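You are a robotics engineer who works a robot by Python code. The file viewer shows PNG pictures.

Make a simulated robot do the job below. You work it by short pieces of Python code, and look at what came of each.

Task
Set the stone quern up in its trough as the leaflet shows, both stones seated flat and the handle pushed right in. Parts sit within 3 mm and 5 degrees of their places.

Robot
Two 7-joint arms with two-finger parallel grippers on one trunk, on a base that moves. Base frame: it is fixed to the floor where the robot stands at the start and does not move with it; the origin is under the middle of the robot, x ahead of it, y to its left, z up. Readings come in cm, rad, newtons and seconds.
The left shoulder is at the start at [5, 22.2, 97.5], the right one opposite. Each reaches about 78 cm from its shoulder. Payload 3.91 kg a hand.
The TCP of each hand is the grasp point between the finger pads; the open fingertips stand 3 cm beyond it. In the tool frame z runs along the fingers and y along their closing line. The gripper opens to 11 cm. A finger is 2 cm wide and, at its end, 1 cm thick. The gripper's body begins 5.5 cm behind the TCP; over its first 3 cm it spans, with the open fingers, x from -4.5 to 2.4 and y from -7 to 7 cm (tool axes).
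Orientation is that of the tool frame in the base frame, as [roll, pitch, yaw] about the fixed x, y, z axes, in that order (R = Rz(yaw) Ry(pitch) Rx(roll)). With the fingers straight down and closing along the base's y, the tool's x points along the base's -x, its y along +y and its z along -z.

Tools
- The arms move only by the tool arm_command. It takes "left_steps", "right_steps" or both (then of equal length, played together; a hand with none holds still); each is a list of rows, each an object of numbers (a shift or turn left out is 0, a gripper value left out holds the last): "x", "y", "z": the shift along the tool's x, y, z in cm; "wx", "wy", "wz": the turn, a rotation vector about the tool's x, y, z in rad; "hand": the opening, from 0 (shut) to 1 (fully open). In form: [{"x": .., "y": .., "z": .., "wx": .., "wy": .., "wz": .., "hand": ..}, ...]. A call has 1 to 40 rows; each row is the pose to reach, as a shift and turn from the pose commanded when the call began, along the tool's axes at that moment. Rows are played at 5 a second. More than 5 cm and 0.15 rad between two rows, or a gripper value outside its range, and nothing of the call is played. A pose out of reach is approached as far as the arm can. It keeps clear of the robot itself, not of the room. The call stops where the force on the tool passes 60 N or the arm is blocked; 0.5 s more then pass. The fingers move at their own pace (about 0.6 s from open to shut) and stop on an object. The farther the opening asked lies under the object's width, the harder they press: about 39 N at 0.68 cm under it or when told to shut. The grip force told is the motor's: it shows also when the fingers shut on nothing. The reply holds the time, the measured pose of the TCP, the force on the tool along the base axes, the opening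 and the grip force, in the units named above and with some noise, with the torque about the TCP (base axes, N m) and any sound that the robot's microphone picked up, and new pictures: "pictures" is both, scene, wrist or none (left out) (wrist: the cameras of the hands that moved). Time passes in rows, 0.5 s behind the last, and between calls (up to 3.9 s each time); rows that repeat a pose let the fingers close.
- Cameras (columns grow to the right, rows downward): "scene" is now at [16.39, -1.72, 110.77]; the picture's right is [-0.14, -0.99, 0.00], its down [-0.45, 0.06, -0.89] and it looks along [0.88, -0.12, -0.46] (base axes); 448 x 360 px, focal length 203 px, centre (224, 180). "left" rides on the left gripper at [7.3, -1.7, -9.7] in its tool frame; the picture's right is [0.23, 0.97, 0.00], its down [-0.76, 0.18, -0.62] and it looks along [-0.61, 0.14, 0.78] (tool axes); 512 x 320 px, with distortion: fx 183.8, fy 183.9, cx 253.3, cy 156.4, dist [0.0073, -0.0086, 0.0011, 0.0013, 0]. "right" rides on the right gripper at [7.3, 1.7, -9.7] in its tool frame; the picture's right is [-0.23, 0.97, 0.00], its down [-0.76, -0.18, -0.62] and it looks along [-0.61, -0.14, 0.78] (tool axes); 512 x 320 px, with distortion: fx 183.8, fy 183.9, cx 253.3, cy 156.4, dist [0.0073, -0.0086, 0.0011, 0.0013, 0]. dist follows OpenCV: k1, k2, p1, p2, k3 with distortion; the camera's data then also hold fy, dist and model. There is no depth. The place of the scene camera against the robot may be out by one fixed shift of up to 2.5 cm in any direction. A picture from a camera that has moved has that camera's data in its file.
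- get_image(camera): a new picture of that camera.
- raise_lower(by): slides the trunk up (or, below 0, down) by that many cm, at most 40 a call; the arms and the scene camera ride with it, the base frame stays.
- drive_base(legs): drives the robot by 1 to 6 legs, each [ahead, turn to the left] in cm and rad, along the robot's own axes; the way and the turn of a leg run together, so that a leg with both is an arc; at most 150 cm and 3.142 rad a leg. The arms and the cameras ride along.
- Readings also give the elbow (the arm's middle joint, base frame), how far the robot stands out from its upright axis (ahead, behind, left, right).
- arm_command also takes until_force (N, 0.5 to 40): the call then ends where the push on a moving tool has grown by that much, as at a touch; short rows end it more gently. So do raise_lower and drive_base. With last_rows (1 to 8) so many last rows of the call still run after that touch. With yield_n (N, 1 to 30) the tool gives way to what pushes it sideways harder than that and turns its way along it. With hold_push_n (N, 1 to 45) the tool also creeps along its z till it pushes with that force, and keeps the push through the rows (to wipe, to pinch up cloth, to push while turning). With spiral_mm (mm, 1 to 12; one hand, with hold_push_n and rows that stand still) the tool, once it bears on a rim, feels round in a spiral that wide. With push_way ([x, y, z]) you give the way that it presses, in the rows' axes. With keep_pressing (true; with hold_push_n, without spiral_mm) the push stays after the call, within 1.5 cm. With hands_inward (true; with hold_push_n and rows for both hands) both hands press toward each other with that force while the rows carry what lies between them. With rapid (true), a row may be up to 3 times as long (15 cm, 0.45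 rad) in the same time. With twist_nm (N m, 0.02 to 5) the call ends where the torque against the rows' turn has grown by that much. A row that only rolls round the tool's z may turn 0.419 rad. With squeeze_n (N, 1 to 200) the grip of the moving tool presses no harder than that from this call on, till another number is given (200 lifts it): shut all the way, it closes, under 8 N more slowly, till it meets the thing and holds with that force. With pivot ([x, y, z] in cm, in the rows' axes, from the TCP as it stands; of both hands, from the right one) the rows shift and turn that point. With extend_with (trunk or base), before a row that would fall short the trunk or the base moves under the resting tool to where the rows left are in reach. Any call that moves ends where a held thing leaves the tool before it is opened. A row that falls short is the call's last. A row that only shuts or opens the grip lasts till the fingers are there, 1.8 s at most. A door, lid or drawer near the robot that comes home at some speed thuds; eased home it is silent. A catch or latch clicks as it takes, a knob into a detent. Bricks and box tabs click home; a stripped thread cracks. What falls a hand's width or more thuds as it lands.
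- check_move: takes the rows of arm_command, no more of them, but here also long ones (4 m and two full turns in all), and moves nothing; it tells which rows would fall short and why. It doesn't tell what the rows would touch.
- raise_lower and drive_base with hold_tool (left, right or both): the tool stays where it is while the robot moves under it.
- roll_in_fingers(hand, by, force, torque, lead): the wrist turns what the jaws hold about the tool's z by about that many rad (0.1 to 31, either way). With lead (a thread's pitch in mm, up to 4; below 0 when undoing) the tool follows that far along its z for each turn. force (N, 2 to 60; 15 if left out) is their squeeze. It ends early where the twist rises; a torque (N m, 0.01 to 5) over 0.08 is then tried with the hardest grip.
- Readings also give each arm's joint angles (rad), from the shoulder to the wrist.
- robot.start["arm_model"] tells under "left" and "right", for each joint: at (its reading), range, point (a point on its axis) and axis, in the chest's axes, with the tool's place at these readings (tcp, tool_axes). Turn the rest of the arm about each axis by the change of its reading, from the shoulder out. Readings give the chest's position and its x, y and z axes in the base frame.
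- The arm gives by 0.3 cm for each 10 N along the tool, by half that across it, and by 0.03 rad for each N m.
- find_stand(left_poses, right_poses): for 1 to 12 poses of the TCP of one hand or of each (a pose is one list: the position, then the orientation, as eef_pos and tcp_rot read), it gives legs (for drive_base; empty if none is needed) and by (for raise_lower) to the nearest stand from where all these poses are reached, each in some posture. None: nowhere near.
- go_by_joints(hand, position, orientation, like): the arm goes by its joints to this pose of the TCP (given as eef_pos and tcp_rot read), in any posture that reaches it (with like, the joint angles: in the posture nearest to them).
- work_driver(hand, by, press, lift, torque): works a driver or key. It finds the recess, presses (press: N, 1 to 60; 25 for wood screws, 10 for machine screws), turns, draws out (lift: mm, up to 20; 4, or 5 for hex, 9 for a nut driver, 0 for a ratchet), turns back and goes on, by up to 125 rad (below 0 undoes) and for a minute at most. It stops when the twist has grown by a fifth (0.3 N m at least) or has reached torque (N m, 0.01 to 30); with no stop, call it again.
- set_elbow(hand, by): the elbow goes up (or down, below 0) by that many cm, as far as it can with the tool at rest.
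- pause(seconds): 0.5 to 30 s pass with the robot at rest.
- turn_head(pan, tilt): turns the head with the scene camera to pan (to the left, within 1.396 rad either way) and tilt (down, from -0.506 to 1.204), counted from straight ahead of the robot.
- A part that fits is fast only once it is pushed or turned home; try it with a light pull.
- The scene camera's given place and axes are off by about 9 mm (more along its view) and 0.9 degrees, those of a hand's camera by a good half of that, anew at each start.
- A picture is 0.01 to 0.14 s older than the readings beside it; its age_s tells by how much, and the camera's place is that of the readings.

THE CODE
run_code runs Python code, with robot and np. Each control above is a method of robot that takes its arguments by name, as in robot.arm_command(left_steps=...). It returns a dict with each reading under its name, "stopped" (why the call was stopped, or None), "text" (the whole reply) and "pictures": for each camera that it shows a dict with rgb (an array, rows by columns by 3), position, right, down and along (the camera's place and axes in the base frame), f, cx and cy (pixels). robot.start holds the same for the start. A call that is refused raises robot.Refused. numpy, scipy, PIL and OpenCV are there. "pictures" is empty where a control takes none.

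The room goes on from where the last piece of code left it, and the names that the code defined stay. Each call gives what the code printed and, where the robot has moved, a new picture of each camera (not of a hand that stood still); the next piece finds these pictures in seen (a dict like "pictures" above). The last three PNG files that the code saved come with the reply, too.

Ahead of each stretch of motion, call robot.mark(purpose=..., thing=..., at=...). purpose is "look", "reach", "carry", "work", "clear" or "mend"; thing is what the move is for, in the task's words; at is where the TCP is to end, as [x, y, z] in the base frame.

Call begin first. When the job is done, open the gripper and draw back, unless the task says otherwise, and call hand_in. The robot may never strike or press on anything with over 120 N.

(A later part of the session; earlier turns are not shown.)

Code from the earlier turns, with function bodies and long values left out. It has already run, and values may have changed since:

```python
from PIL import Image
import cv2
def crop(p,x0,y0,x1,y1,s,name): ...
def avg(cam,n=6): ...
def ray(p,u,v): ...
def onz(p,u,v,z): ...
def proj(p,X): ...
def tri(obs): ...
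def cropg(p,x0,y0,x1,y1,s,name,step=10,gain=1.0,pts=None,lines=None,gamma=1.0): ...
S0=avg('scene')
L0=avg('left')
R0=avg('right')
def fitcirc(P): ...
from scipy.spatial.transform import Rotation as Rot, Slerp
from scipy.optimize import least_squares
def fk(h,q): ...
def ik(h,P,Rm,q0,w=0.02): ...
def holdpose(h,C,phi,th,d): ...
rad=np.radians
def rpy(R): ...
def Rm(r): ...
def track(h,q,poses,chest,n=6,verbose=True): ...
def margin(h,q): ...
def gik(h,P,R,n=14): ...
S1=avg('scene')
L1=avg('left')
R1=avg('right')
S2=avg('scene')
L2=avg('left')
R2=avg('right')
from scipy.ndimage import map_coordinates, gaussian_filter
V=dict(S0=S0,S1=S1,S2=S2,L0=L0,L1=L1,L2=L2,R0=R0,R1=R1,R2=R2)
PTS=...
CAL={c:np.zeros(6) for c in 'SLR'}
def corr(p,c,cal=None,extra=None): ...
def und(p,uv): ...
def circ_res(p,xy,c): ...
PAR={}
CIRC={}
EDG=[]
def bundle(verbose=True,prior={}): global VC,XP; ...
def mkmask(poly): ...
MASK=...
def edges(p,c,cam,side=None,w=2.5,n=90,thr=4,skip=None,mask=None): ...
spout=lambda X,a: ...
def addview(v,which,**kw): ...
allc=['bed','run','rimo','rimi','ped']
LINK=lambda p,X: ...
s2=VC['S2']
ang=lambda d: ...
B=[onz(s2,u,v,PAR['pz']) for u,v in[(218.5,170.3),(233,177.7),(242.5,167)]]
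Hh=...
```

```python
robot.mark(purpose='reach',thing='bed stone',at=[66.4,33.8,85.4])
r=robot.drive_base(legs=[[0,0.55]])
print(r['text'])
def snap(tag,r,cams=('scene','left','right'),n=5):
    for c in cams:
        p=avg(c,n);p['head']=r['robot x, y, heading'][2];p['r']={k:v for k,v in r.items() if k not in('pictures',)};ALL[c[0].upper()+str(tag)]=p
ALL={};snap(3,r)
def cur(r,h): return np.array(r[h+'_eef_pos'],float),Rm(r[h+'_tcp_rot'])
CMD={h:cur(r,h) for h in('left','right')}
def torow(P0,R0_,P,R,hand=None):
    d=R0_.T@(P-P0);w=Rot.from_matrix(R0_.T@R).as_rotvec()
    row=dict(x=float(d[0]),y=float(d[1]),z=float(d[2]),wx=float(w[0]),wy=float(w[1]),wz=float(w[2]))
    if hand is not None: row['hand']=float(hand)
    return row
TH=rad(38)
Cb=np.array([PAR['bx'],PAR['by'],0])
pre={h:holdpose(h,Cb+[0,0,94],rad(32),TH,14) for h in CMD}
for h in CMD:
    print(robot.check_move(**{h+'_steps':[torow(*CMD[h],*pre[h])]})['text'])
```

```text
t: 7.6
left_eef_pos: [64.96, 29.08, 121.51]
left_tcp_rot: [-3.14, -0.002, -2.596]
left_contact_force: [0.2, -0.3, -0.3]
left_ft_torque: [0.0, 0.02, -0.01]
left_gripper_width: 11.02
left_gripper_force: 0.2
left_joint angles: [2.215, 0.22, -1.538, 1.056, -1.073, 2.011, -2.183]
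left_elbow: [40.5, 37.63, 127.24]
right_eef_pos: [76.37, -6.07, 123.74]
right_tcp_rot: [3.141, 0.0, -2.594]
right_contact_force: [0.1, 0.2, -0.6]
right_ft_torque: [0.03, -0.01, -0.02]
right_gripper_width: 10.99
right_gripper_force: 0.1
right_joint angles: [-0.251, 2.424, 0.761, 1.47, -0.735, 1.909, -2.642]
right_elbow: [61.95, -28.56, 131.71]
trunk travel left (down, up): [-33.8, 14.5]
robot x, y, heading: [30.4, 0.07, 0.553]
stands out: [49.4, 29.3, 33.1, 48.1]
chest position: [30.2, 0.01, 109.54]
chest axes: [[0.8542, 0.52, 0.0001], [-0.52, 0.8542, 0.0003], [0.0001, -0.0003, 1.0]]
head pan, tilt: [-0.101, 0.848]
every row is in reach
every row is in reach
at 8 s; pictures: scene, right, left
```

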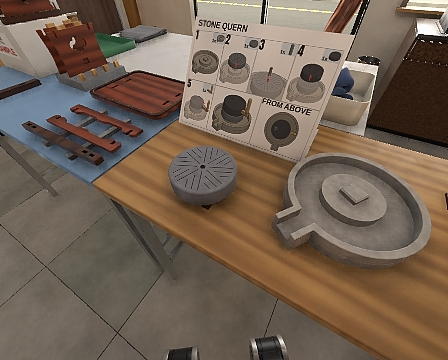

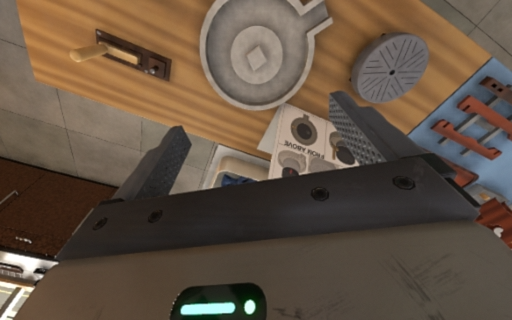

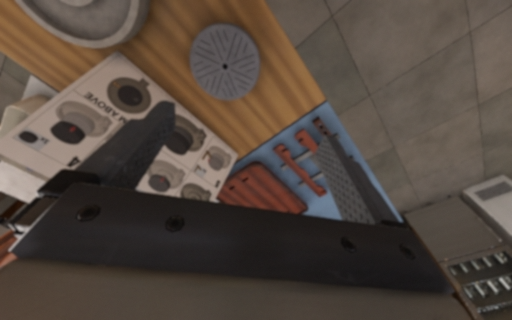

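```python
def darkspot(p,X,rad_=4):
    u,v=proj(p,X)[0];g=np.asarray(p['rgb'],float).mean(2)
    for it in range(3):
        yy,xx=np.mgrid[:g.shape[0],:g.shape[1]];m=np.hypot(xx-u,yy-v)<rad_
        lo=g[m].min();hi=np.percentile(g[m],85);w=np.clip(lo+.65*(hi-lo)-g,0,.35*(hi-lo))*m
        u,v=(w*xx).sum()/w.sum(),(w*yy).sum()/w.sum()
    return u,v
for v in('S3','L3','R3'):
    V[v]=ALL[v];p=corr(V[v],v[0]);uv=darkspot(p,XP['hole']);print(v,uv,proj(p,XP['hole']))
    PTS['hole'].append((v,*uv));addview(v,['bed','rimo','rimi','ped']+(['bedb'] if v=='S3' else []))
bundle()
print('leaf top R',tri([(VC['S2'],175.7,31.3),(VC['S1'],180.5,8),(VC['S0'],174,92),(VC['S3'],347,35.5)]))
print('leaf bot R',tri([(VC['L2'],238.5,99),(VC['R2'],394.5,93.3),(VC['L3'],114,52)]))
cropg(ALL['L3'],60,90,200,240,7,'a.png',gamma=.55)
cropg(ALL['L3'],300,120,440,270,7,'b.png',gamma=.55)
cropg(ALL['R3'],80,80,440,240,4,'c.png',gamma=.55)
```

```text
S3 (np.float64(202.14979732076895), np.float64(166.1885595708142)) [[200.37 164.52]]
L3 (np.float64(224.62888476557094), np.float64(66.10412916447423)) [[225.69  66.96]]
R3 (np.float64(391.7646244994954), np.float64(72.09739357835)) [[393.71  71.78]]
S [ 0.29 -0.28  0.45] [-0.09 -0.83  0.33]
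L [-0.23  0.2   0.01] [-0.19 -0.09  0.59]
R [-0.49 -0.61 -0.32] [0.04 0.62 0.29]
shift [ 0.03  0.35 -0.26] rms 0.2859314535760505
hole [71.31 26.42 86.25] +- [0.13 0.13 0.29]
feed [ 69.83 -36.38  87.35] +- [0.18 0.18 0.29]
spA [67.17  8.01 84.68] +- [0.14 0.14 0.28]
spB [63.44  3.68 84.68] +- [0.17 0.15 0.28]
spC [70.61  3.63 84.67] +- [0.15 0.14 0.28]
tray1 [ 85.3  -44.1   80.23] +- [0.25 0.28 0.36]
tray2 [ 86.94 -26.08  80.17] +- [0.23 0.22 0.35]
pintop [ 89.67 -29.28  84.48] +- [0.24 0.22 0.34]
screw [ 86.17 -43.4   80.39] +- [0.26 0.34 0.41]
htop [ 88.82 -41.44  91.72] +- [0.24 0.26 0.32]
tabFR [104.54 -64.02  79.82] +- [0.54 0.5  0.44]
tabNR [ 49.95 -59.15  79.6 ] +- [0.27 0.41 0.42]
leafL [91.21 47.59 80.87] +- [0.31 0.3  0.37]
  out tabNR S1 [-0.04  1.44]
{'bx': '71.32+-0.13', 'by': '26.42+-0.13', 'bz': '86.25+-0.29', 'br': '7.74+-0.02', 'bzb': '82.15+-0.29', 'brb': '7.75+-0.03', 'rx': '65.99+-0.16', 'ry': '-35.34+-0.16', 'rz': '87.35+-0.28', 'rr': '7.74+-0.02', 'rzb': '82.05+-0.29', 'rrb': '7.74+-0.03', 'tx': '78.66+-0.14', 'ty': '-5.32+-0.14', 'tz': '84.67+-0.28', 'tro': '13.44+-0.03', 'tri': '12.04+-0.03', 'pz': '84.46+-0.28', 'pr': '6.20+-0.02'}
[('S0', 'bed', 43, 0.35), ('S0', 'run', 46, 0.14), ('S0', 'rimo', 67, 0.39), ('S0', 'rimi', 68, 0.14), ('S0', 'ped', 86, 0.25), ('S0', 'bedb', 36, 0.13), ('S0', 'runb', 34, 0.28), ('S1', 'bed', 44, 0.2), ('S1', 'run', 42, 0.12), ('S1', 'rimo', 63, 0.21), ('S1', 'rimi', 66, 0.1), ('S1', 'ped', 90, 0.11), ('S1', 'bedb', 35, 0.13), ('S1', 'runb', 32, 0.25), ('S2', 'bed', 48, 0.14), ('S2', 'run', 49, 0.09), ('S2', 'rimo', 65, 0.13), ('S2', 'rimi', 82, 0.1), ('S2', 'ped', 90, 0.11), ('S2', 'bedb', 34, 0.12), ('S2', 'runb', 32, 0.13), ('L0', 'bed', 25, 0.12), ('L0', 'run', 23, 0.17), ('L0', 'rimo', 18, 0.07), ('L0', 'rimi',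 10, 0.09), ('L0', 'ped', 57, 0.12), ('L1', 'bed', 36, 0.08), ('L1', 'run', 48, 0.16), ('L1', 'rimo', 24, 0.07), ('L1', 'rimi', 44, 0.14), ('L1', 'ped', 90, 0.14), ('L2', 'bed', 52, 0.15), ('L2', 'rimo', 55, 0.13), ('L2', 'rimi', 58, 0.12), ('L2', 'ped', 90, 0.1), ('R1', 'bed', 44, 0.12), ('R1', 'run', 49, 0.12), ('R1', 'rimo', 15, 0.04), ('R1', 'ped', 15, 0.1), ('R2', 'run', 64, 0.08), ('R2', 'rimo', 55, 0.08), ('R2', 'rimi', 59, 0.09), ('R2', 'ped', 70, 0.08), ('S3', 'bed', 42, 0.09), ('S3', 'rimo', 31, 0.2), ('S3', 'rimi', 55, 0.25), ('S3', 'ped', 54, 0.3), ('S3', 'bedb', 22, 0.15), ('L3', 'bed', 60, 0.11), ('L3', 'rimo', 32, 0.11), ('L3', 'rimi', 31, 0.07), ('L3', 'ped', 10, 0.04), ('R3', 'bed', 41, 0.1), ('R3', 'rimo', 52, 0.08), ('R3', 'rimi', 64, 0.08), ('R3', 'ped', 90, 0.08)]
leaf top R (array([105.87,   5.55, 105.89]), [0.48, 0.62, 0.72, 0.42])
leaf bot R (array([87.62,  6.01, 81.81]), [0.29, 0.42, 0.53])
at 8 s; pictures: a.png, b.png, c.png
```

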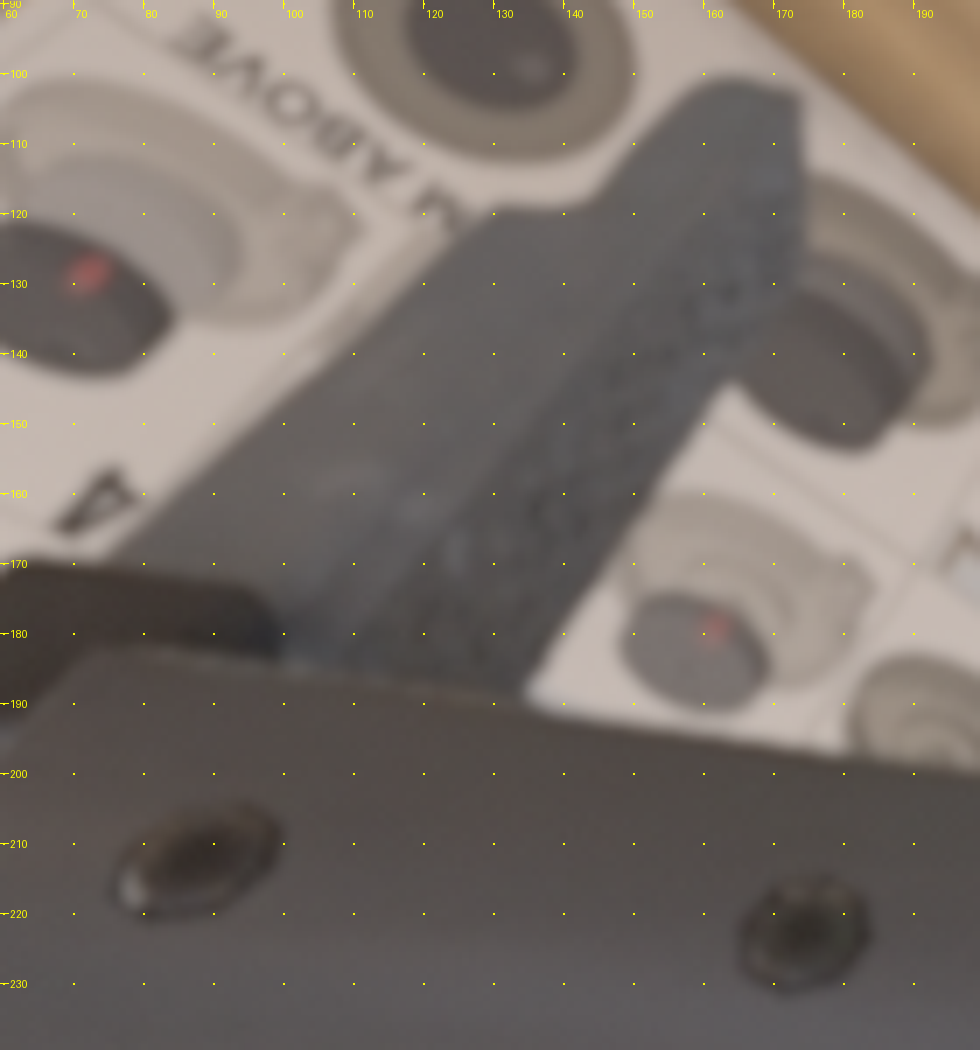

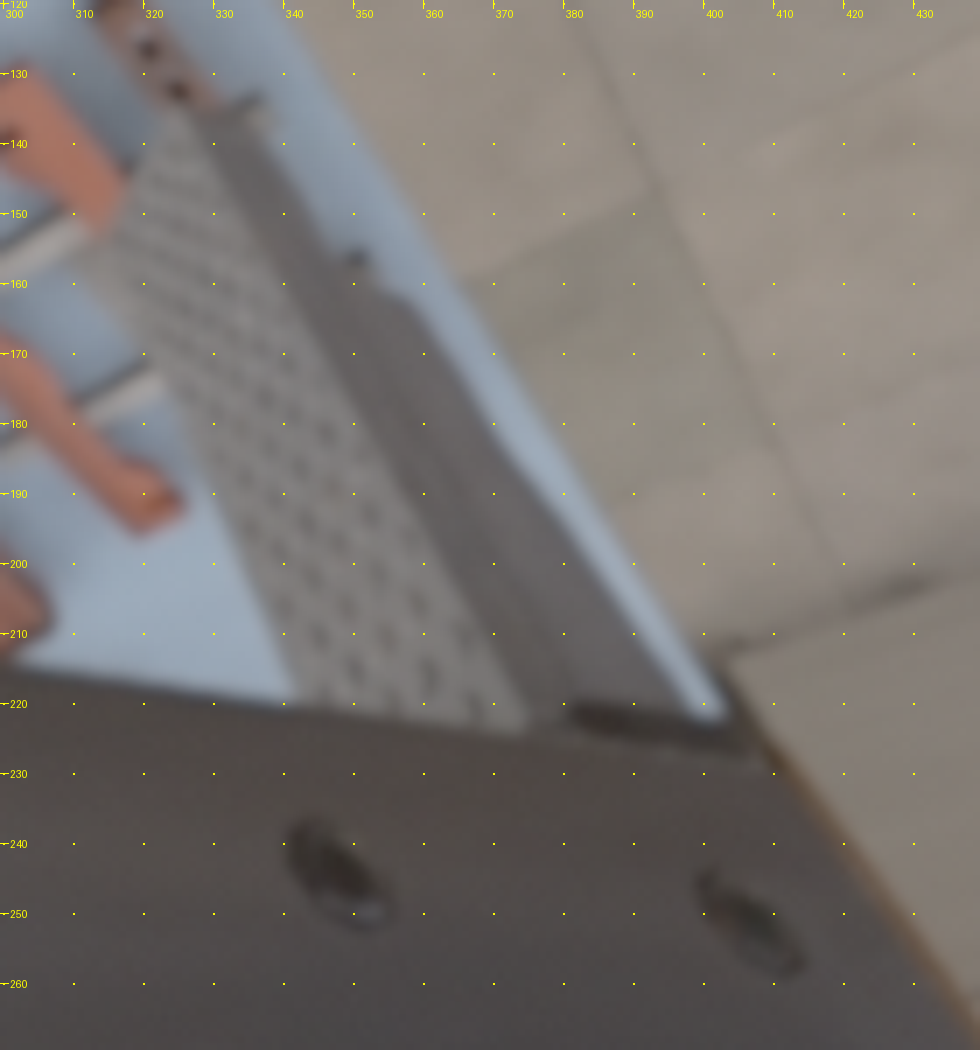

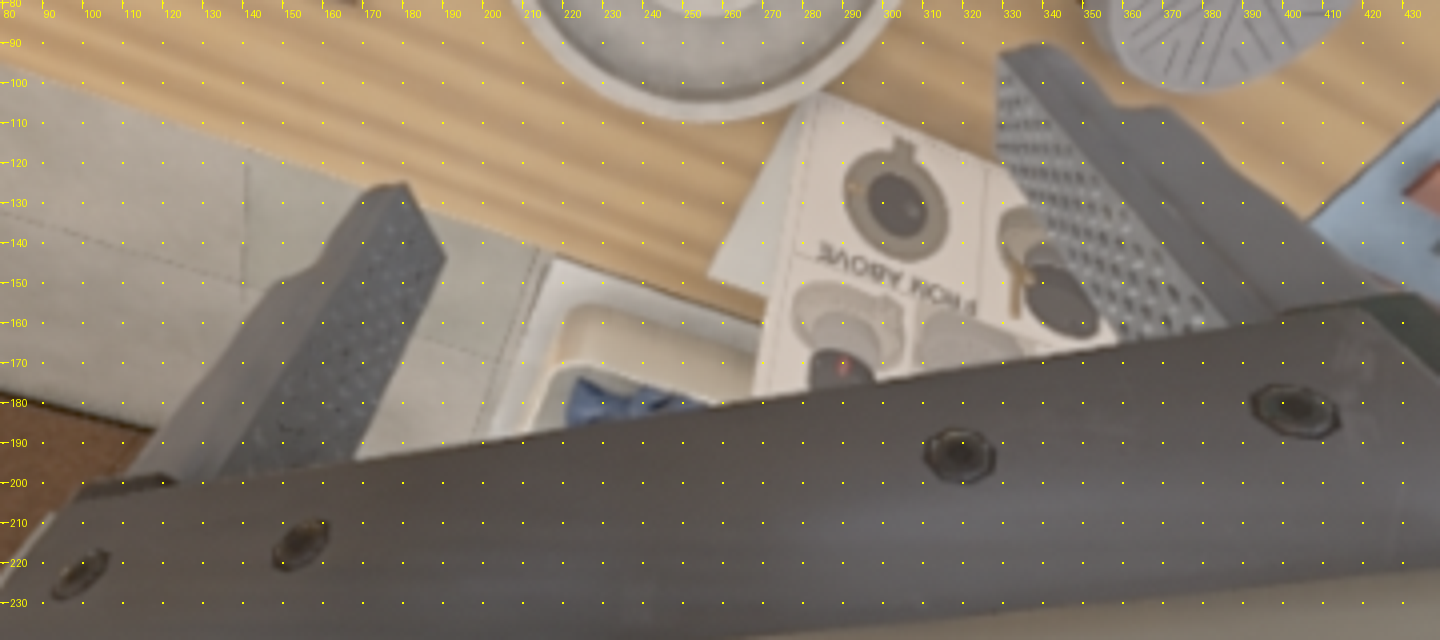

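```python
g=robot.get_image(camera='left');print([k for k in g]);print(g['text'][:600])
NOM={}
for c,h,sy in(('L','left',-1),('R','right',1)):
    al=np.array([-0.6075,-sy*0.1416,0.7816]);ri=np.array([-sy*0.2272,0.9738,0]);al/=np.linalg.norm(al);ri-=al*(al@ri);ri/=np.linalg.norm(ri)
    NOM[c]=dict(ALL[c+'3'],position=np.array([7.28,sy*1.7,-9.7]),right=ri,down=np.cross(al,ri),along=al)
    P,R=cur(r,h);p=ALL[c+'3'];print(R.T@(p['position']-P),R.T@p['along'],R.T@p['right'])
TF={'L':[(174,102.5),(174.3,129),(324,135),(314.5,153),(87.5,212.3),(174.3,223),(348,244.5),(406.5,251.3)],
    'R':[(180.7,124.7),(191.2,143.7),(328.7,92.5),(328.5,118),(99.5,223),(154.5,215.7),(319.2,193.3),(403.2,182.2)]}
def toolpts(p): return np.array([[p['fx'],-5.5,p['fz']],[-p['fx'],-5.5,p['fz']],[p['fx'],5.5,p['fz']],[-p['fx'],5.5,p['fz']],[p['sx'],-p['sy2'],p['sz']],[p['sx'],-p['sy1'],p['sz']],[p['sx'],p['sy1'],p['sz']],[p['sx'],p['sy2'],p['sz']]])
tp=dict(fx=1,fz=3,sx=2.4,sy1=2.4,sy2=4.4,sz=-6.2)
for c in 'LR': print(c,(proj(corr(NOM[c],c),toolpts(tp))-TF[c]).ravel())
def f(x):
    cal={'L':x[:6],'R':x[6:12]};p=dict(zip(tp,x[12:]))
    return np.concatenate([(proj(corr(NOM[c],c,cal),toolpts(p))-TF[c]).ravel()/.5 for c in 'LR']+[(cal[c]-np.r_[CAL[c][:3],0,0,0])/[.002,.002,.002,.4,.4,.5] for c in 'LR']+[[(p['fz']-3)/.1,(p['sx']-2.4)/.1]])
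s=least_squares(f,np.r_[CAL['L'],CAL['R'],list(tp.values())]);print(np.degrees(s.x[:3]),s.x[3:6],np.degrees(s.x[6:9]),s.x[9:12],s.x[12:]);print(s.fun)
```

```text
['stopped', 'text', 'taken', 'pictures']
taken
[ 7.37 -1.62 -9.74] [-0.61  0.14  0.78] [ 0.23  0.97 -0.  ]
[ 7.26  1.64 -9.68] [-0.61 -0.14  0.78] [-0.23  0.97  0.  ]
L [  6.58  -1.16   6.59  -2.59   3.65  -2.3    1.76  -0.28  27.09 -11.85
  19.58 -12.16   4.03 -12.69   0.53 -12.27]
R [  3.59  -1.75   3.79  -0.47   0.08  -1.01  -0.29  -1.01  14.62 -11.16
  11.59 -11.48  -3.12 -10.91 -11.19 -10.71]
[-0.21  0.21  0.04] [ 0.14 -0.23  0.85] [-0.53 -0.55 -0.36] [0.16 0.48 0.64] [ 0.96  2.96  2.33  2.47  4.5  -6.28]
[ 0.03  1.14  1.18 -3.02  1.3  -0.45 -1.47  2.38 -0.24  0.69 -0.08  0.31
 -0.17 -0.77  0.09 -0.44  0.28 -0.3   0.81  1.33  0.73  0.15 -0.12 -0.77
 -0.39  0.31  0.02 -0.09  0.19 -0.02 -0.46 -0.21  0.18  0.05  0.26  0.34
 -0.56  1.71 -0.31  0.54 -0.36  0.39  1.2   1.29 -0.37 -0.74]
at 8 s; pictures: none, as the robot has not moved
```

```python
def bundle(verbose=True,nfev=15):
    names=list(PTS);vs=list(V);pk=list(PAR)
    X0=[tri([(corr(V[v],v[0]),a,b) for v,a,b in PTS[n]])[0] for n in names]
    x0=np.r_[CAL['S'],CAL['L'],CAL['R'],CAL['shift'],np.ravel([EX.get(v,np.zeros(6)) for v in vs]),np.ravel(X0),[PAR[k] for k in pk]]
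    obs=[(i,v,und(V[v],(a,b))[0]) for i,n in enumerate(names) for v,a,b in PTS[n]]
    ed=[(v,c,und(V[v],uv)) for v,c,uv in EDG if len(uv)]
    def un(x):
        cal=dict(S=x[:6],L=x[6:12],R=x[12:18],shift=x[18:21]);k=21
        ex=x[k:k+6*len(vs)].reshape(-1,6);k+=6*len(vs)
        X=x[k:k+3*len(names)].reshape(-1,3);k+=3*len(names)
        return cal,ex,X,dict(zip(pk,x[k:]))
    rob=lambda e:np.sign(e)*np.sqrt(2*np.log1p(e**2/2))
    def f(x,det=False):
        cal,ex,X,par=un(x)
        C={v:corr(V[v],v[0],cal,ex[i]) for i,v in enumerate(vs)}
        r=[]
        for i,v,xy in obs:
            p=C[v];d=X[i]-p['position'];z=d@p['along']
            r+=[(d@p['right']/z-xy[0])*p['f'],(d@p['down']/z-xy[1])*p['f']]
        r=np.array(r)
        re=[circ_res(C[v],xy,CIRC[c](par)) for v,c,xy in ed]
        if det: return r,re,C
        Xd=dict(zip(names,X))
        tf=[rob((proj(corr(NOM[c],c,cal),toolpts(par))-TF[c]).ravel()/.7) for c in 'LR']+[[(par['fz']-3)/.06,(par['sx']-2.4)/.1]]
        return np.concatenate([rob(r/0.6)]+tf+[rob(e/0.4)*min(1,np.sqrt(10/len(e))) for e in re]+[cal['S']/[.01,.01,.01,.5,.5,.8],cal['L']/[.006,.006,.006,.35,.35,.6],cal['R']/[.006,.006,.006,.35,.35,.6],cal['shift']/1.0,(ex/[.0012,.0012,.0012,.05,.05,.05]).ravel(),np.array(LINK(par,Xd))])
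    s=least_squares(f,x0,x_scale='jac',max_nfev=nfev)
    cal,ex,X,par=un(s.x);CAL.update({k:v.copy() for k,v in cal.items()});PAR.update(par);EX.update(zip(vs,ex))
    r,re,C=f(s.x,True)
    sd=np.sqrt(np.diag(np.linalg.pinv(s.jac.T@s.jac)));_,_,Xs,ps=un(sd)
    global XP,VC
    XP=dict(zip(names,X));VC=C
    if verbose:
        for c in 'SLR': print(c,np.degrees(CAL[c][:3]),CAL[c][3:])
        print('shift',CAL['shift'],'rms',r.std(),'cost',s.cost)
        print({n:str(X[i]) for i,n in enumerate(names)})
        for j,(i,v,xy) in enumerate(obs):
            if np.hypot(*r[2*j:2*j+2])>1.3: print('  out',names[i],v,r[2*j:2*j+2])
        print({k:'%.2f+-%.2f'%(par[k],ps[k]) for k in par})
        print([(v,c,len(e),round(float(np.median(np.abs(e))),2)) for (v,c,_),e in zip(ed,re) if np.median(np.abs(e))>.3 or v in vs[-3:]])
        print({v:str(np.r_[ex[i][:3]*1000,ex[i][3:]]) for i,v in enumerate(vs) if v in vs[-3:]})
EX={};PAR.update(zip(tp,s.x[12:]));CAL['L']=s.x[:6].copy();CAL['R']=s.x[6:12].copy()
addview('S3',['bed','bedb','rimo','rimi','ped'])
bundle()
from scipy.interpolate import CubicSpline,PchipInterpolator
def path(starts,wps,hands=None,dmax=4.0,amax=0.125,nmin=3,ease=True):
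    # wps: {hand:[(P,R),...]} of equal length; smooth curve through them
    hs=list(wps);K=len(wps[hs[0]])
    seq={h:[starts[h]]+list(wps[h]) for h in hs}
    seg=[max(max(np.linalg.norm(seq[h][i+1][0]-seq[h][i][0])/dmax,Rot.from_matrix(seq[h][i][1].T@seq[h][i+1][1]).magnitude()/amax) for h in hs)+1e-3 for i in range(K)]
    T=np.r_[0,np.cumsum(seg)]
    n=max(nmin,int(np.ceil(T[-1])))
    while True:
        w=np.ones(n)
        if ease and n>=5: w[0]=w[-1]=.45;w[1]=w[-2]=.85
        ts=np.minimum(np.cumsum(w)/w.sum()*T[-1],T[-1]);out={};ok=True
        for h in hs:
            Ps=PchipInterpolator(T,np.array([a for a,b in seq[h]]))(ts);Rs=Slerp(T,Rot.from_matrix([b for a,b in seq[h]]))(ts).as_matrix()
            PP=np.r_[[starts[h][0]],Ps];RR=Rot.from_matrix(np.r_[[starts[h][1]],Rs])
            if np.linalg.norm(np.diff(PP,axis=0),axis=1).max()>dmax*1.15 or (RR[:-1].inv()*RR[1:]).magnitude().max()>amax*1.15: ok=False
            hd=hands.get(h) if hands else None
            out[h+'_steps']=[torow(*starts[h],P,R,(hd(t/T[-1]) if callable(hd) else hd)) for P,R,t in zip(Ps,Rs,ts)]
        if ok: return out
        n+=1
def show(r,hs=('left','right')):
    print('t',r['t'],'stopped:',r['stopped'])
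    for h in hs: print(' ',h,r[h+'_eef_pos'],r[h+'_tcp_rot'],'F',r[h+'_contact_force'],'M',r[h+'_ft_torque'],'w',r[h+'_gripper_width'],r[h+'_gripper_force'],'q',np.array(r[h+'_joint angles']),'el',r[h+'_elbow'])
    ex=[l for l in r['text'].split('\n') if not l.startswith(('left_','right_','t:','trunk','stands','chest axes','head'))]
    print('  ',ex)
def move(wps,hands=None,dmax=4.0,amax=0.125,nmin=3,ease=True,**kw):
    global r
    rows=path(CMD,wps,hands,dmax,amax,nmin,ease)
    r=robot.arm_command(**rows,**kw)
    for h in wps:
        CMD[h]=wps[h][-1] if not r['stopped'] else cur(r,h)
        P,R=cur(r,h);print(h,len(rows[h+'_steps']),'rows; err',P-wps[h][-1][0],np.degrees(Rot.from_matrix(R@wps[h][-1][1].T).as_rotvec()))
    show(r,list(wps));return r
def tcp_from_cam(p,c):
    M=np.c_[p['right'],p['down'],p['along']];N=NOM[c];R=M@np.c_[N['right'],N['down'],N['along']].T
    U,_,Vt=np.linalg.svd(R);R=U@Vt
    return p['position']-R@N['position'],R
CMD={'left':tcp_from_cam(ALL['L3'],'L'),'right':tcp_from_cam(ALL['R3'],'R')}
Cb=np.array([PAR['bx'],PAR['by'],0]);PH=rad(30)
zg=PAR['bz']-2.0+1.09
wp={h:[holdpose(h,Cb+[0,0,zg+9],PH,TH+0.1,13.5),holdpose(h,Cb+[0,0,zg+1.2],PH,TH,10.6)] for h in CMD}
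print(robot.check_move(**path(CMD,wp))['text'])
robot.mark(purpose='reach',thing='bed stone',at=[float(v) for v in holdpose('left',Cb+[0,0,zg],PH,TH,8.5)[0]])
move(wp);snap(4,r)
```

```text
S [ 0.29 -0.39  0.33] [-0.14 -0.89  0.31]
L [-0.23  0.19 -0.09] [ 0.13 -0.22  0.9 ]
R [-0.45 -0.43 -0.4 ] [0.14 0.49 0.68]
shift [ 0.06  0.47 -0.65] rms 0.30418941304675856 cost 151.89657179298655
{'hole': '[71.28 26.68 85.93]', 'feed': '[ 69.93 -36.12  87.06]', 'spA': '[67.17  8.26 84.37]', 'spB': '[63.46  3.9  84.37]', 'spC': '[70.63  3.89 84.36]', 'tray1': '[ 85.35 -43.76  80.02]', 'tray2': '[ 86.98 -25.77  79.9 ]', 'pintop': '[ 89.71 -28.97  84.2 ]', 'screw': '[ 86.22 -43.06  80.17]', 'htop': '[ 88.87 -41.1   91.46]', 'tabFR': '[104.48 -63.5   79.66]', 'tabNR': '[ 50.09 -58.84  79.38]', 'leafL': '[91.12 47.88 80.54]'}
  out tabNR S1 [-0.02  1.37]
{'bx': '71.29+-0.08', 'by': '26.68+-0.06', 'bz': '85.93+-0.12', 'br': '7.74+-0.02', 'bzb': '81.82+-0.12', 'brb': '7.75+-0.03', 'rx': '66.09+-0.09', 'ry': '-35.09+-0.07', 'rz': '87.06+-0.12', 'rr': '7.73+-0.02', 'rzb': '81.75+-0.13', 'rrb': '7.73+-0.03', 'tx': '78.69+-0.08', 'ty': '-5.05+-0.05', 'tz': '84.37+-0.10', 'tro': '13.44+-0.02', 'tri': '12.04+-0.02', 'pz': '84.15+-0.11', 'pr': '6.20+-0.01', 'fx': '0.94+-0.03', 'fz': '2.99+-0.06', 'sx': '2.31+-0.06', 'sy1': '2.47+-0.03', 'sy2': '4.49+-0.06', 'sz': '-6.26+-0.08'}
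[('S0', 'bed', 43, 0.41), ('S0', 'rimo', 67, 0.35), ('L3', 'bed', 60, 0.07), ('L3', 'rimo', 32, 0.11), ('L3', 'rimi', 31, 0.06), ('L3', 'ped', 10, 0.06), ('R3', 'bed', 41, 0.13), ('R3', 'rimo', 52, 0.08), ('R3', 'rimi', 64, 0.09), ('R3', 'ped', 90, 0.08), ('S3', 'bed', 50, 0.13), ('S3', 'bedb', 32, 0.15), ('S3', 'rimo', 64, 0.16), ('S3', 'rimi', 71, 0.14), ('S3', 'ped', 84, 0.14)]
{'S3': '[ 2.39 -2.49 -0.54 -0.05 -0.1   0.1 ]', 'L3': '[ 0.3  -0.33  0.08 -0.02 -0.02  0.  ]', 'R3': '[ 0.88  0.77  0.75  0.02 -0.01 -0.04]'}
right hand would fall short: row 16, 17 (row 16: joint 1, 2 at its end (1 is at the shoulder); short by 0.8 cm and 0.017 rad; another posture of the arm reaches the last pose; with extend_with the robot looks for a place from which the rows are in reach)
left 17 rows; err [-0.56  0.83  1.71] [1.13 0.63 0.27]
right 17 rows; err [ 0.32 -0.54  2.78] [-1.71 -1.01 -0.16]
t 11.3 stopped: None
  left [65.43, 36.69, 87.93] [-3.141, -0.885, -1.043] F [0.5, 0.8, 0.1] M [0.0, 0.04, -0.01] w 11.02 0.1 q [ 1.51  0.84 -1.79  1.48 -0.68  0.91 -1.38] el [30.21, 50.28, 107.98]
  right [76.91, 16.96, 89.0] [3.141, -0.873, 2.092] F [-0.5, -0.1, 0.1] M [0.01, -0.04, 0.01] w 10.99 0.0 q [-1.16  2.56  0.62  1.57  0.1   0.67 -1.81] el [74.26, -16.91, 118.27]
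   ['right hand out of reach, approached as far as the arm can: row 16 (row 16: joint 1, 2 at its end (1 is at the shoulder); short by 1.0 cm and 0.017 rad)', "left joints allow a turn about the tool's z of: [1.745, -4.887]", "right joints allow a turn about the tool's z of: [4.712, -1.222]", 'robot x, y, heading: [30.39, 0.07, 0.555]', 'chest position: [30.18, 0.01, 109.54]']
at 11 s; pictures: scene, right, left
```

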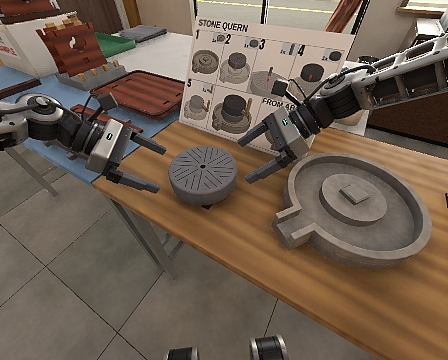

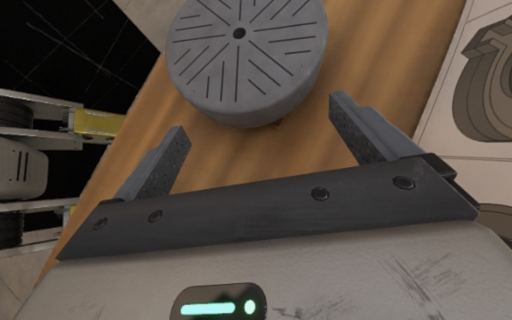

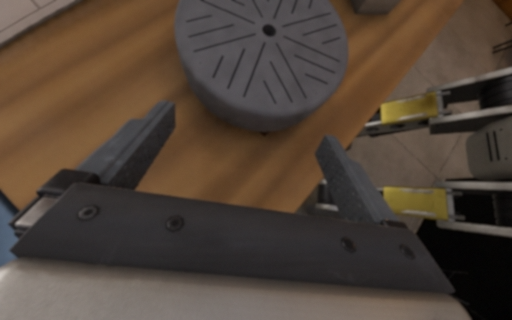

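```python
CMD={'left':tcp_from_cam(ALL['L4'],'L'),'right':tcp_from_cam(ALL['R4'],'R')}
def chestT(r): return np.array(r['chest position']),np.array(r['chest axes']).T
cp,cR=chestT(r)
def ikw(h,P,R,q0,w=0.02):
    cp,cR=chestT(r);return ik(h,cR.T@(P-cp),cR.T@R,np.array(q0,float),w)
def fkw(h,q):
    cp,cR=chestT(r);p,R,pts=fk(h,q);return cR@p+cp,cR@R,pts@cR.T+cp
q0=np.array(r['right_joint angles']);like=np.array([1.5,0.8,-1.8,1.5,-0.7,0.9,-1.4])
for d1,z1,b1,d2,z2 in [(14,97,0,14,97),(22,98,5,14,97),(30,100,8,14,97),(26,100,10,16,97)]:
    P1,R1_=holdpose('right',Cb+[-b1*np.cos(PH),-b1*np.sin(PH),z1],PH,TH,d1);q1,e1=ikw('right',P1,R1_,q0)
    P2,R2_=holdpose('right',Cb+[0,0,z2],PH,TH,d2);q2,e2=ikw('right',P2,R2_,like)
    print(P1,q1,round(e1,3),P2,q2,round(e2,3))
    for s_ in (.2,.35,.5,.65,.8):
        p,R,pts=fkw('right',q1+(q2-q1)*s_);u=P2-P1;t=np.clip((p-P1)@u/(u@u+1e-9),0,1);print('   ',p,'dev %.1f'%np.linalg.norm(p-P1-t*u),'wrist',pts[5],'z',R[:,2])
```

```text
[78.29 14.56 97.  ] [-0.95  2.49  0.58  1.6   0.09  0.82 -1.71] 0.0 [78.29 14.56 97.  ] [ 1.69  0.9  -1.77  1.6  -0.68  0.95 -1.17] 0.0
    [ 89.51  -3.04 103.22] dev 21.8 wrist [ 89.23 -17.64 115.36] z [ 0.01  0.77 -0.64]
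    [ 90.94 -12.02 102.27] dev 29.9 wrist [ 88.04 -27.63 112.7 ] z [ 0.15  0.82 -0.55]
    [ 90.   -12.5   97.99] dev 29.5 wrist [ 87.52 -29.41 106.28] z [ 0.13  0.89 -0.44]
    [87.87 -5.25 94.9 ] dev 22.1 wrist [ 88.38 -23.04 101.54] z [-0.03  0.94 -0.35]
    [84.    4.92 94.96] dev 11.4 wrist [ 88.75 -12.14 101.84] z [-0.25  0.9  -0.36]
[77.96  5.13 98.  ] [-0.72  2.25  0.38  1.76 -0.02  0.92 -1.75] 0.0 [78.29 14.56 97.  ] [ 1.69  0.9  -1.77  1.6  -0.68  0.95 -1.17] 0.0
    [ 84.75  -6.13 100.38] dev 13.4 wrist [ 86.67 -21.49 111.39] z [-0.1   0.81 -0.58]
    [85.97 -9.84 98.69] dev 17.0 wrist [ 86.25 -26.49 107.83] z [-0.01  0.88 -0.48]
    [85.67 -7.63 95.98] dev 15.0 wrist [ 86.61 -25.18 103.19] z [-0.05  0.92 -0.38]
    [84.2  -0.92 94.63] dev 9.3 wrist [ 87.56 -18.57 100.81] z [-0.18  0.93 -0.33]
    [81.51  7.04 95.16] dev 4.4 wrist [ 87.81  -9.43 102.22] z [-0.33  0.87 -0.37]
[ 79.36  -3.3  100.  ] [-0.44  2.15  0.09  1.74 -0.06  1.12 -1.81] 0.0 [78.29 14.56 97.  ] [ 1.69  0.9  -1.77  1.6  -0.68  0.95 -1.17] 0.0
    [ 82.86 -10.18  99.52] dev 7.7 wrist [ 86.38 -25.79 109.77] z [-0.19  0.82 -0.54]
    [ 83.6  -10.58  97.12] dev 8.9 wrist [ 86.2  -27.41 105.54] z [-0.14  0.89 -0.44]
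    [83.5  -6.61 94.9 ] dev 7.4 wrist [ 86.88 -23.99 101.78] z [-0.18  0.92 -0.36]
    [82.47  0.16 94.19] dev 6.2 wrist [ 87.75 -16.94 100.58] z [-0.28  0.9  -0.34]
    [80.54  7.41 94.98] dev 3.7 wrist [ 87.8   -8.44 102.53] z [-0.38  0.83 -0.4 ]
[ 75.63  -0.83 100.  ] [-0.38  2.2   0.05  1.9  -0.01  0.99 -1.8 ] 0.0 [79.29 12.83 97.  ] [ 1.69  0.94 -1.76  1.59 -0.67  1.   -1.21] 0.0
    [ 80.52  -7.6  100.56] dev 8.4 wrist [ 84.02 -23.34 110.62] z [-0.18  0.83 -0.53]
    [81.97 -8.77 98.74] dev 10.2 wrist [ 84.49 -25.72 106.94] z [-0.13  0.89 -0.43]
    [82.38 -5.93 96.61] dev 9.1 wrist [ 85.6  -23.42 103.3 ] z [-0.17  0.92 -0.35]
    [81.85 -0.26 95.49] dev 7.1 wrist [ 86.94 -17.46 101.74] z [-0.27  0.91 -0.33]
    [80.55  6.2  95.63] dev 3.9 wrist [ 87.64  -9.77 103.1 ] z [-0.37  0.84 -0.39]
at 11 s; pictures: none, as the robot has not moved
```

```python
def checked(wps,hands=None,dmax=4.0,amax=0.125,nmin=3,ease=True,**kw):
    t=robot.check_move(**path(CMD,wps,hands,dmax,amax,nmin,ease))['text']
    if 'every row is in reach' not in t: raise RuntimeError(t)
    return move(wps,hands,dmax,amax,nmin,ease,**kw)
fl=lambda a:[float(v) for v in a]
A1=holdpose('right',Cb+[-8*np.cos(PH),-8*np.sin(PH),101],PH,TH,26)
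A2=holdpose('right',Cb+[0,0,98],PH,TH,14);q2,_=ikw('right',*A2,like)
robot.mark(purpose='mend',thing='right arm posture at the bed stone',at=fl(A2[0]))
checked({'right':[A1]})
r=robot.go_by_joints(hand='right',position=fl(A2[0]),orientation=fl(rpy(A2[1])),like=fl(q2));show(r)
CMD['right']=A2;snap(5,r,('scene','right'))
print(tcp_from_cam(ALL['R5'],'R')[0]-A2[0])
```

```text
right 6 rows; err [ 0.   -0.06 -0.05] [-0.19  0.04  0.02]
t 12.9 stopped: None
  right [77.36, 0.11, 100.95] [-3.138, -0.905, 2.092] F [-0.4, -0.8, -0.1] M [0.01, 0.0, 0.04] w 10.99 0.1 q [-0.48  2.14  0.22  1.82 -0.12  1.03 -1.68] el [66.8, -32.61, 123.22]
   ["right joints allow a turn about the tool's z of: [5.061, -1.571]", 'robot x, y, heading: [30.4, 0.08, 0.555]', 'chest position: [30.2, 0.06, 109.55]']
t 17.6 stopped: None
  left [65.47, 36.79, 87.9] [3.141, -0.883, -1.043] F [-0.4, -0.5, 0.3] M [-0.01, 0.02, 0.04] w 11.02 0.1 q [ 1.51  0.83 -1.8   1.48 -0.68  0.91 -1.38] el [30.55, 50.4, 107.84]
  right [78.15, 14.55, 97.93] [3.138, -0.91, 2.093] F [1.1, 0.1, 0.1] M [0.01, -0.04, 0.01] w 10.99 0.1 q [ 1.75  0.9  -1.82  1.61 -0.64  0.94 -1.18] el [74.46, -24.77, 112.94]
   ['robot x, y, heading: [30.4, 0.07, 0.555]', 'chest position: [30.22, 0.2, 109.87]']
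[ 0.08 -0.03 -0.16]
at 18 s; pictures: scene, right
```

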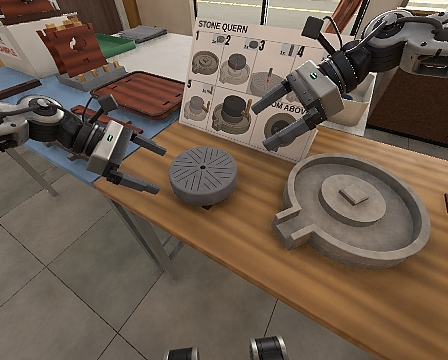

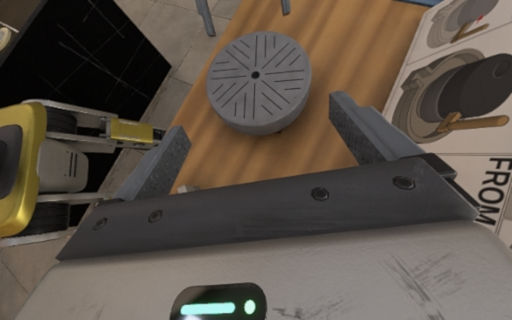

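```python
for v,rd in(('L4',11),('R4',11),('R5',7)):
    V[v]=ALL[v];p=corr(V[v],v[0]);uv=darkspot(p,XP['hole'],rd);print(v,np.array(uv),proj(p,XP['hole']))
    PTS['hole'].append((v,*uv))
addview('R5',['bed'])
bundle()
def ring(c,n=72):
    a=np.linspace(0,2*np.pi,n+1);return np.array(c[:3])+c[3]*np.c_[np.cos(a),np.sin(a),0*a]
for v,nm in(('L4','a.png'),('R4','b.png')):
    p=VC[v];b=PAR
    cropg(p,155,0,360,145,6,nm,gamma=.7,lines=[proj(p,ring((b['bx'],b['by'],z,rr))) for z,rr in[(b['bz'],.6),(b['bz']-.3,7.8),(b['bzb'],7.75)]])
cropg(ALL['R5'],380,0,512,160,7,'c.png',step=0)
```

```text
L4 [268.69  30.04] [[268.73  31.78]]
R4 [238.82  32.94] [[241.37  32.63]]
R5 [255.    74.65] [[254.79  74.32]]
S [ 0.3  -0.35  0.35] [-0.14 -0.89  0.31]
L [-0.23  0.15 -0.07] [ 0.13 -0.21  0.9 ]
R [-0.41 -0.47 -0.37] [0.15 0.5  0.67]
shift [ 0.07  0.47 -0.64] rms 0.3512634668027112 cost 157.55073727281467
{'hole': '[71.31 26.64 85.95]', 'feed': '[ 69.9  -36.13  87.09]', 'spA': '[67.18  8.23 84.39]', 'spB': '[63.46  3.88 84.39]', 'spC': '[70.63  3.86 84.38]', 'tray1': '[ 85.3  -43.78  80.06]', 'tray2': '[ 86.95 -25.81  79.93]', 'pintop': '[ 89.68 -29.    84.23]', 'screw': '[ 86.17 -43.09  80.21]', 'htop': '[ 88.83 -41.13  91.5 ]', 'tabFR': '[104.39 -63.51  79.72]', 'tabNR': '[ 50.05 -58.84  79.41]', 'leafL': '[91.16 47.82 80.54]'}
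  out hole R4 [ 2.29 -0.  ]
  out tabNR S1 [-0.03  1.39]
{'bx': '71.31+-0.04', 'by': '26.64+-0.04', 'bz': '85.94+-0.06', 'br': '7.73+-0.02', 'bzb': '81.82+-0.08', 'brb': '7.74+-0.03', 'rx': '66.06+-0.08', 'ry': '-35.10+-0.06', 'rz': '87.09+-0.09', 'rr': '7.72+-0.02', 'rzb': '81.77+-0.11', 'rrb': '7.72+-0.03', 'tx': '78.68+-0.06', 'ty': '-5.09+-0.04', 'tz': '84.38+-0.07', 'tro': '13.44+-0.02', 'tri': '12.04+-0.02', 'pz': '84.16+-0.07', 'pr': '6.20+-0.01', 'fx': '0.93+-0.03', 'fz': '2.98+-0.05', 'sx': '2.30+-0.06', 'sy1': '2.47+-0.03', 'sy2': '4.49+-0.06', 'sz': '-6.27+-0.07'}
[('S0', 'bed', 43, 0.41), ('S0', 'rimo', 67, 0.36), ('R5', 'bed', 56, 0.13)]
{'L4': '[-0.36  0.07  0.08  0.01  0.03  0.02]', 'R4': '[-0.01  0.2   0.14  0.02 -0.    0.  ]', 'R5': '[ 0.54 -0.23 -0.14 -0.02 -0.02 -0.03]'}
at 18 s; pictures: a.png, b.png, c.png
```

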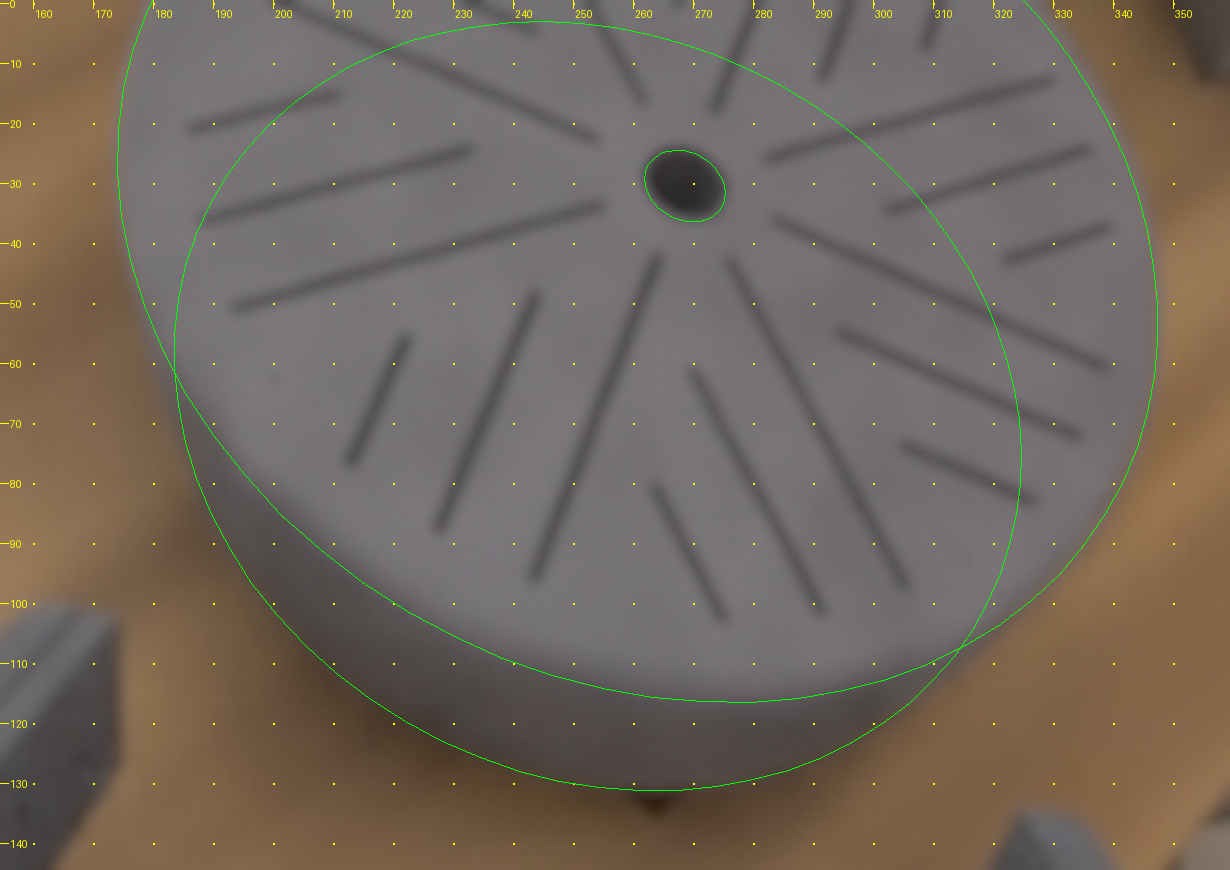

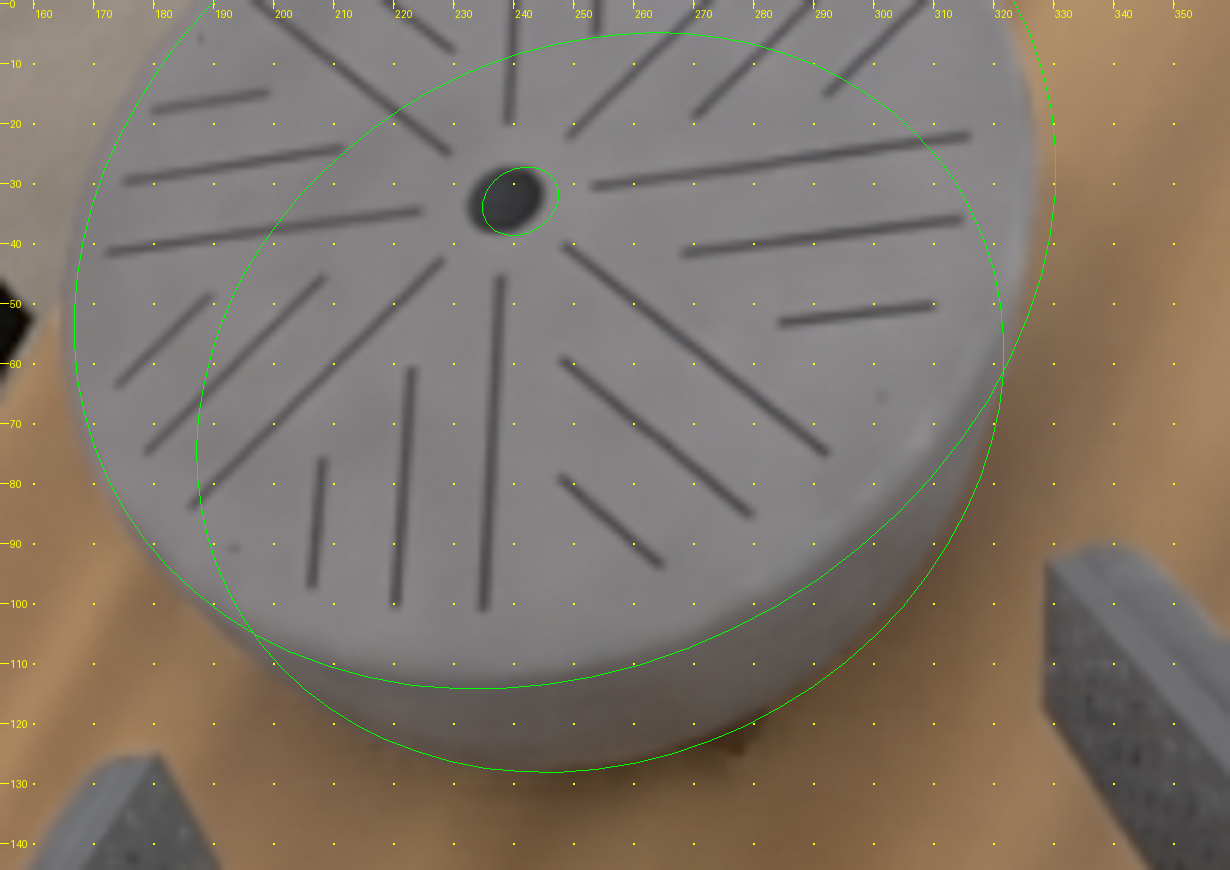

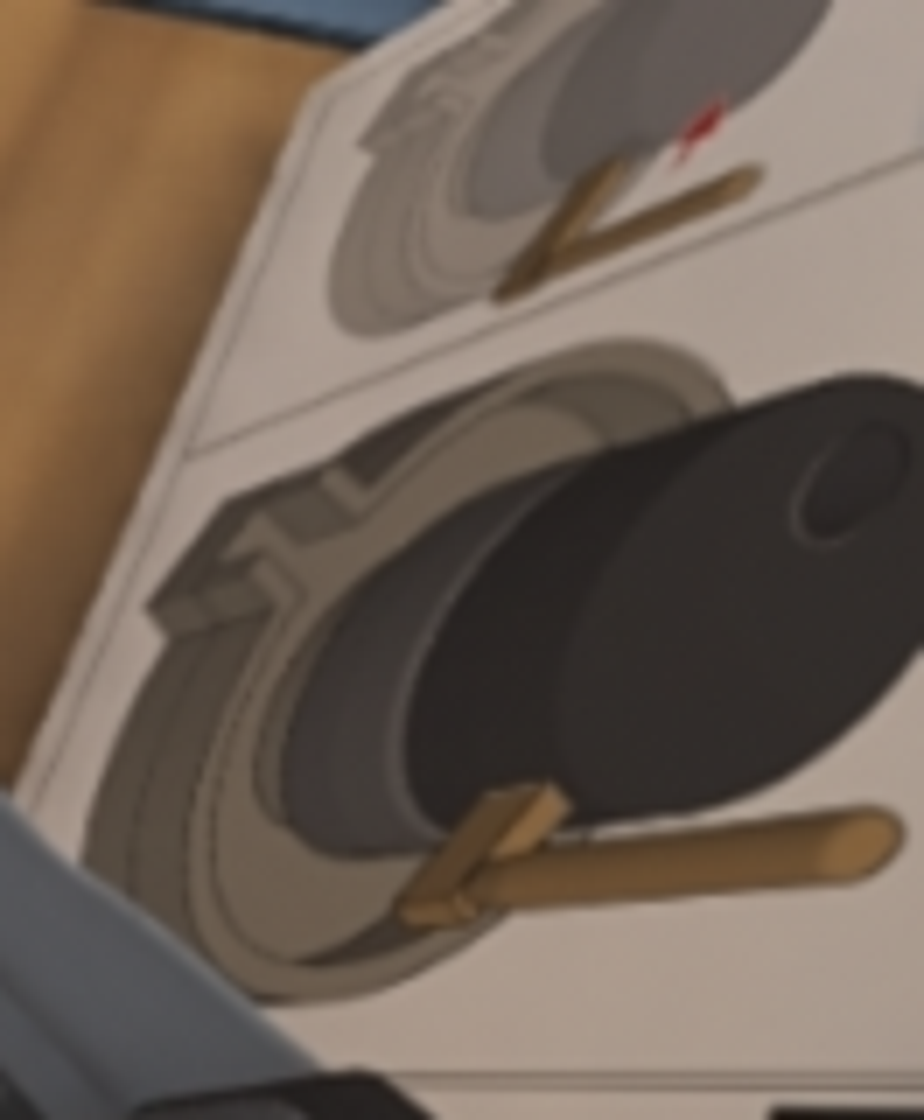

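```python
Cb=np.array([PAR['bx'],PAR['by'],0]);zg=PAR['bz']-2.0+1.09
G={h:holdpose(h,Cb+[0,0,zg],PH,TH,8.9) for h in CMD}
robot.mark(purpose='reach',thing='bed stone',at=fl(G['right'][0]))
checked({'left':[holdpose('left',Cb+[0,0,zg+1],PH,TH,10.4),G['left']],'right':[holdpose('right',Cb+[0,0,zg+1.5],PH,TH,10.6),G['right']]},dmax=2.2)
snap(6,r)
def rel(v,X):
    P,R=tcp_from_cam(ALL[v],v[0]);return R.T@(X-P)
for v in('L6','R6'):
    p=corr(ALL[v],v[0]);uv=darkspot(p,XP['hole'],13);X=onz(p,*uv,PAR['bz']);print(v,np.array(uv),X,'tool',rel(v,X),tcp_from_cam(ALL[v],v[0])[0])
```

```text
left 8 rows; err [ 0.03 -0.22 -0.14] [ 0.32  0.21 -0.13]
right 8 rows; err [-0.06 -0.07  0.1 ] [ 0.18 -0.04 -0.24]
t 19.6 stopped: None
  left [66.89, 34.13, 84.89] [3.141, -0.901, -1.049] F [0.2, 1.1, 1.4] M [0.03, -0.01, 0.05] w 11.02 0.0 q [ 1.43  0.76 -1.79  1.45 -0.69  0.83 -1.4 ] el [32.32, 49.62, 106.1]
  right [75.7, 18.87, 85.13] [3.138, -0.91, 2.093] F [0.4, -0.2, -0.6] M [-0.01, -0.01, 0.01] w 10.99 0.1 q [ 1.45  0.73 -1.83  1.52 -0.7   0.71 -1.31] el [75.42, -19.98, 106.38]
   ["left joints allow a turn about the tool's z of: [1.745, -4.887]", "right joints allow a turn about the tool's z of: [5.061, -1.92]", 'robot x, y, heading: [30.39, 0.08, 0.555]', 'chest position: [30.21, 0.2, 109.87]']
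L6 [271.45  27.04] [71.4  26.45 85.94] tool [ 6.25 -0.05  6.38] [66.94 34.13 84.99]
R6 [232.49  18.53] [71.23 26.75 85.94] tool [ 6.25 -0.06  6.47] [75.73 19.01 84.98]
at 20 s; pictures: scene, right, left
```

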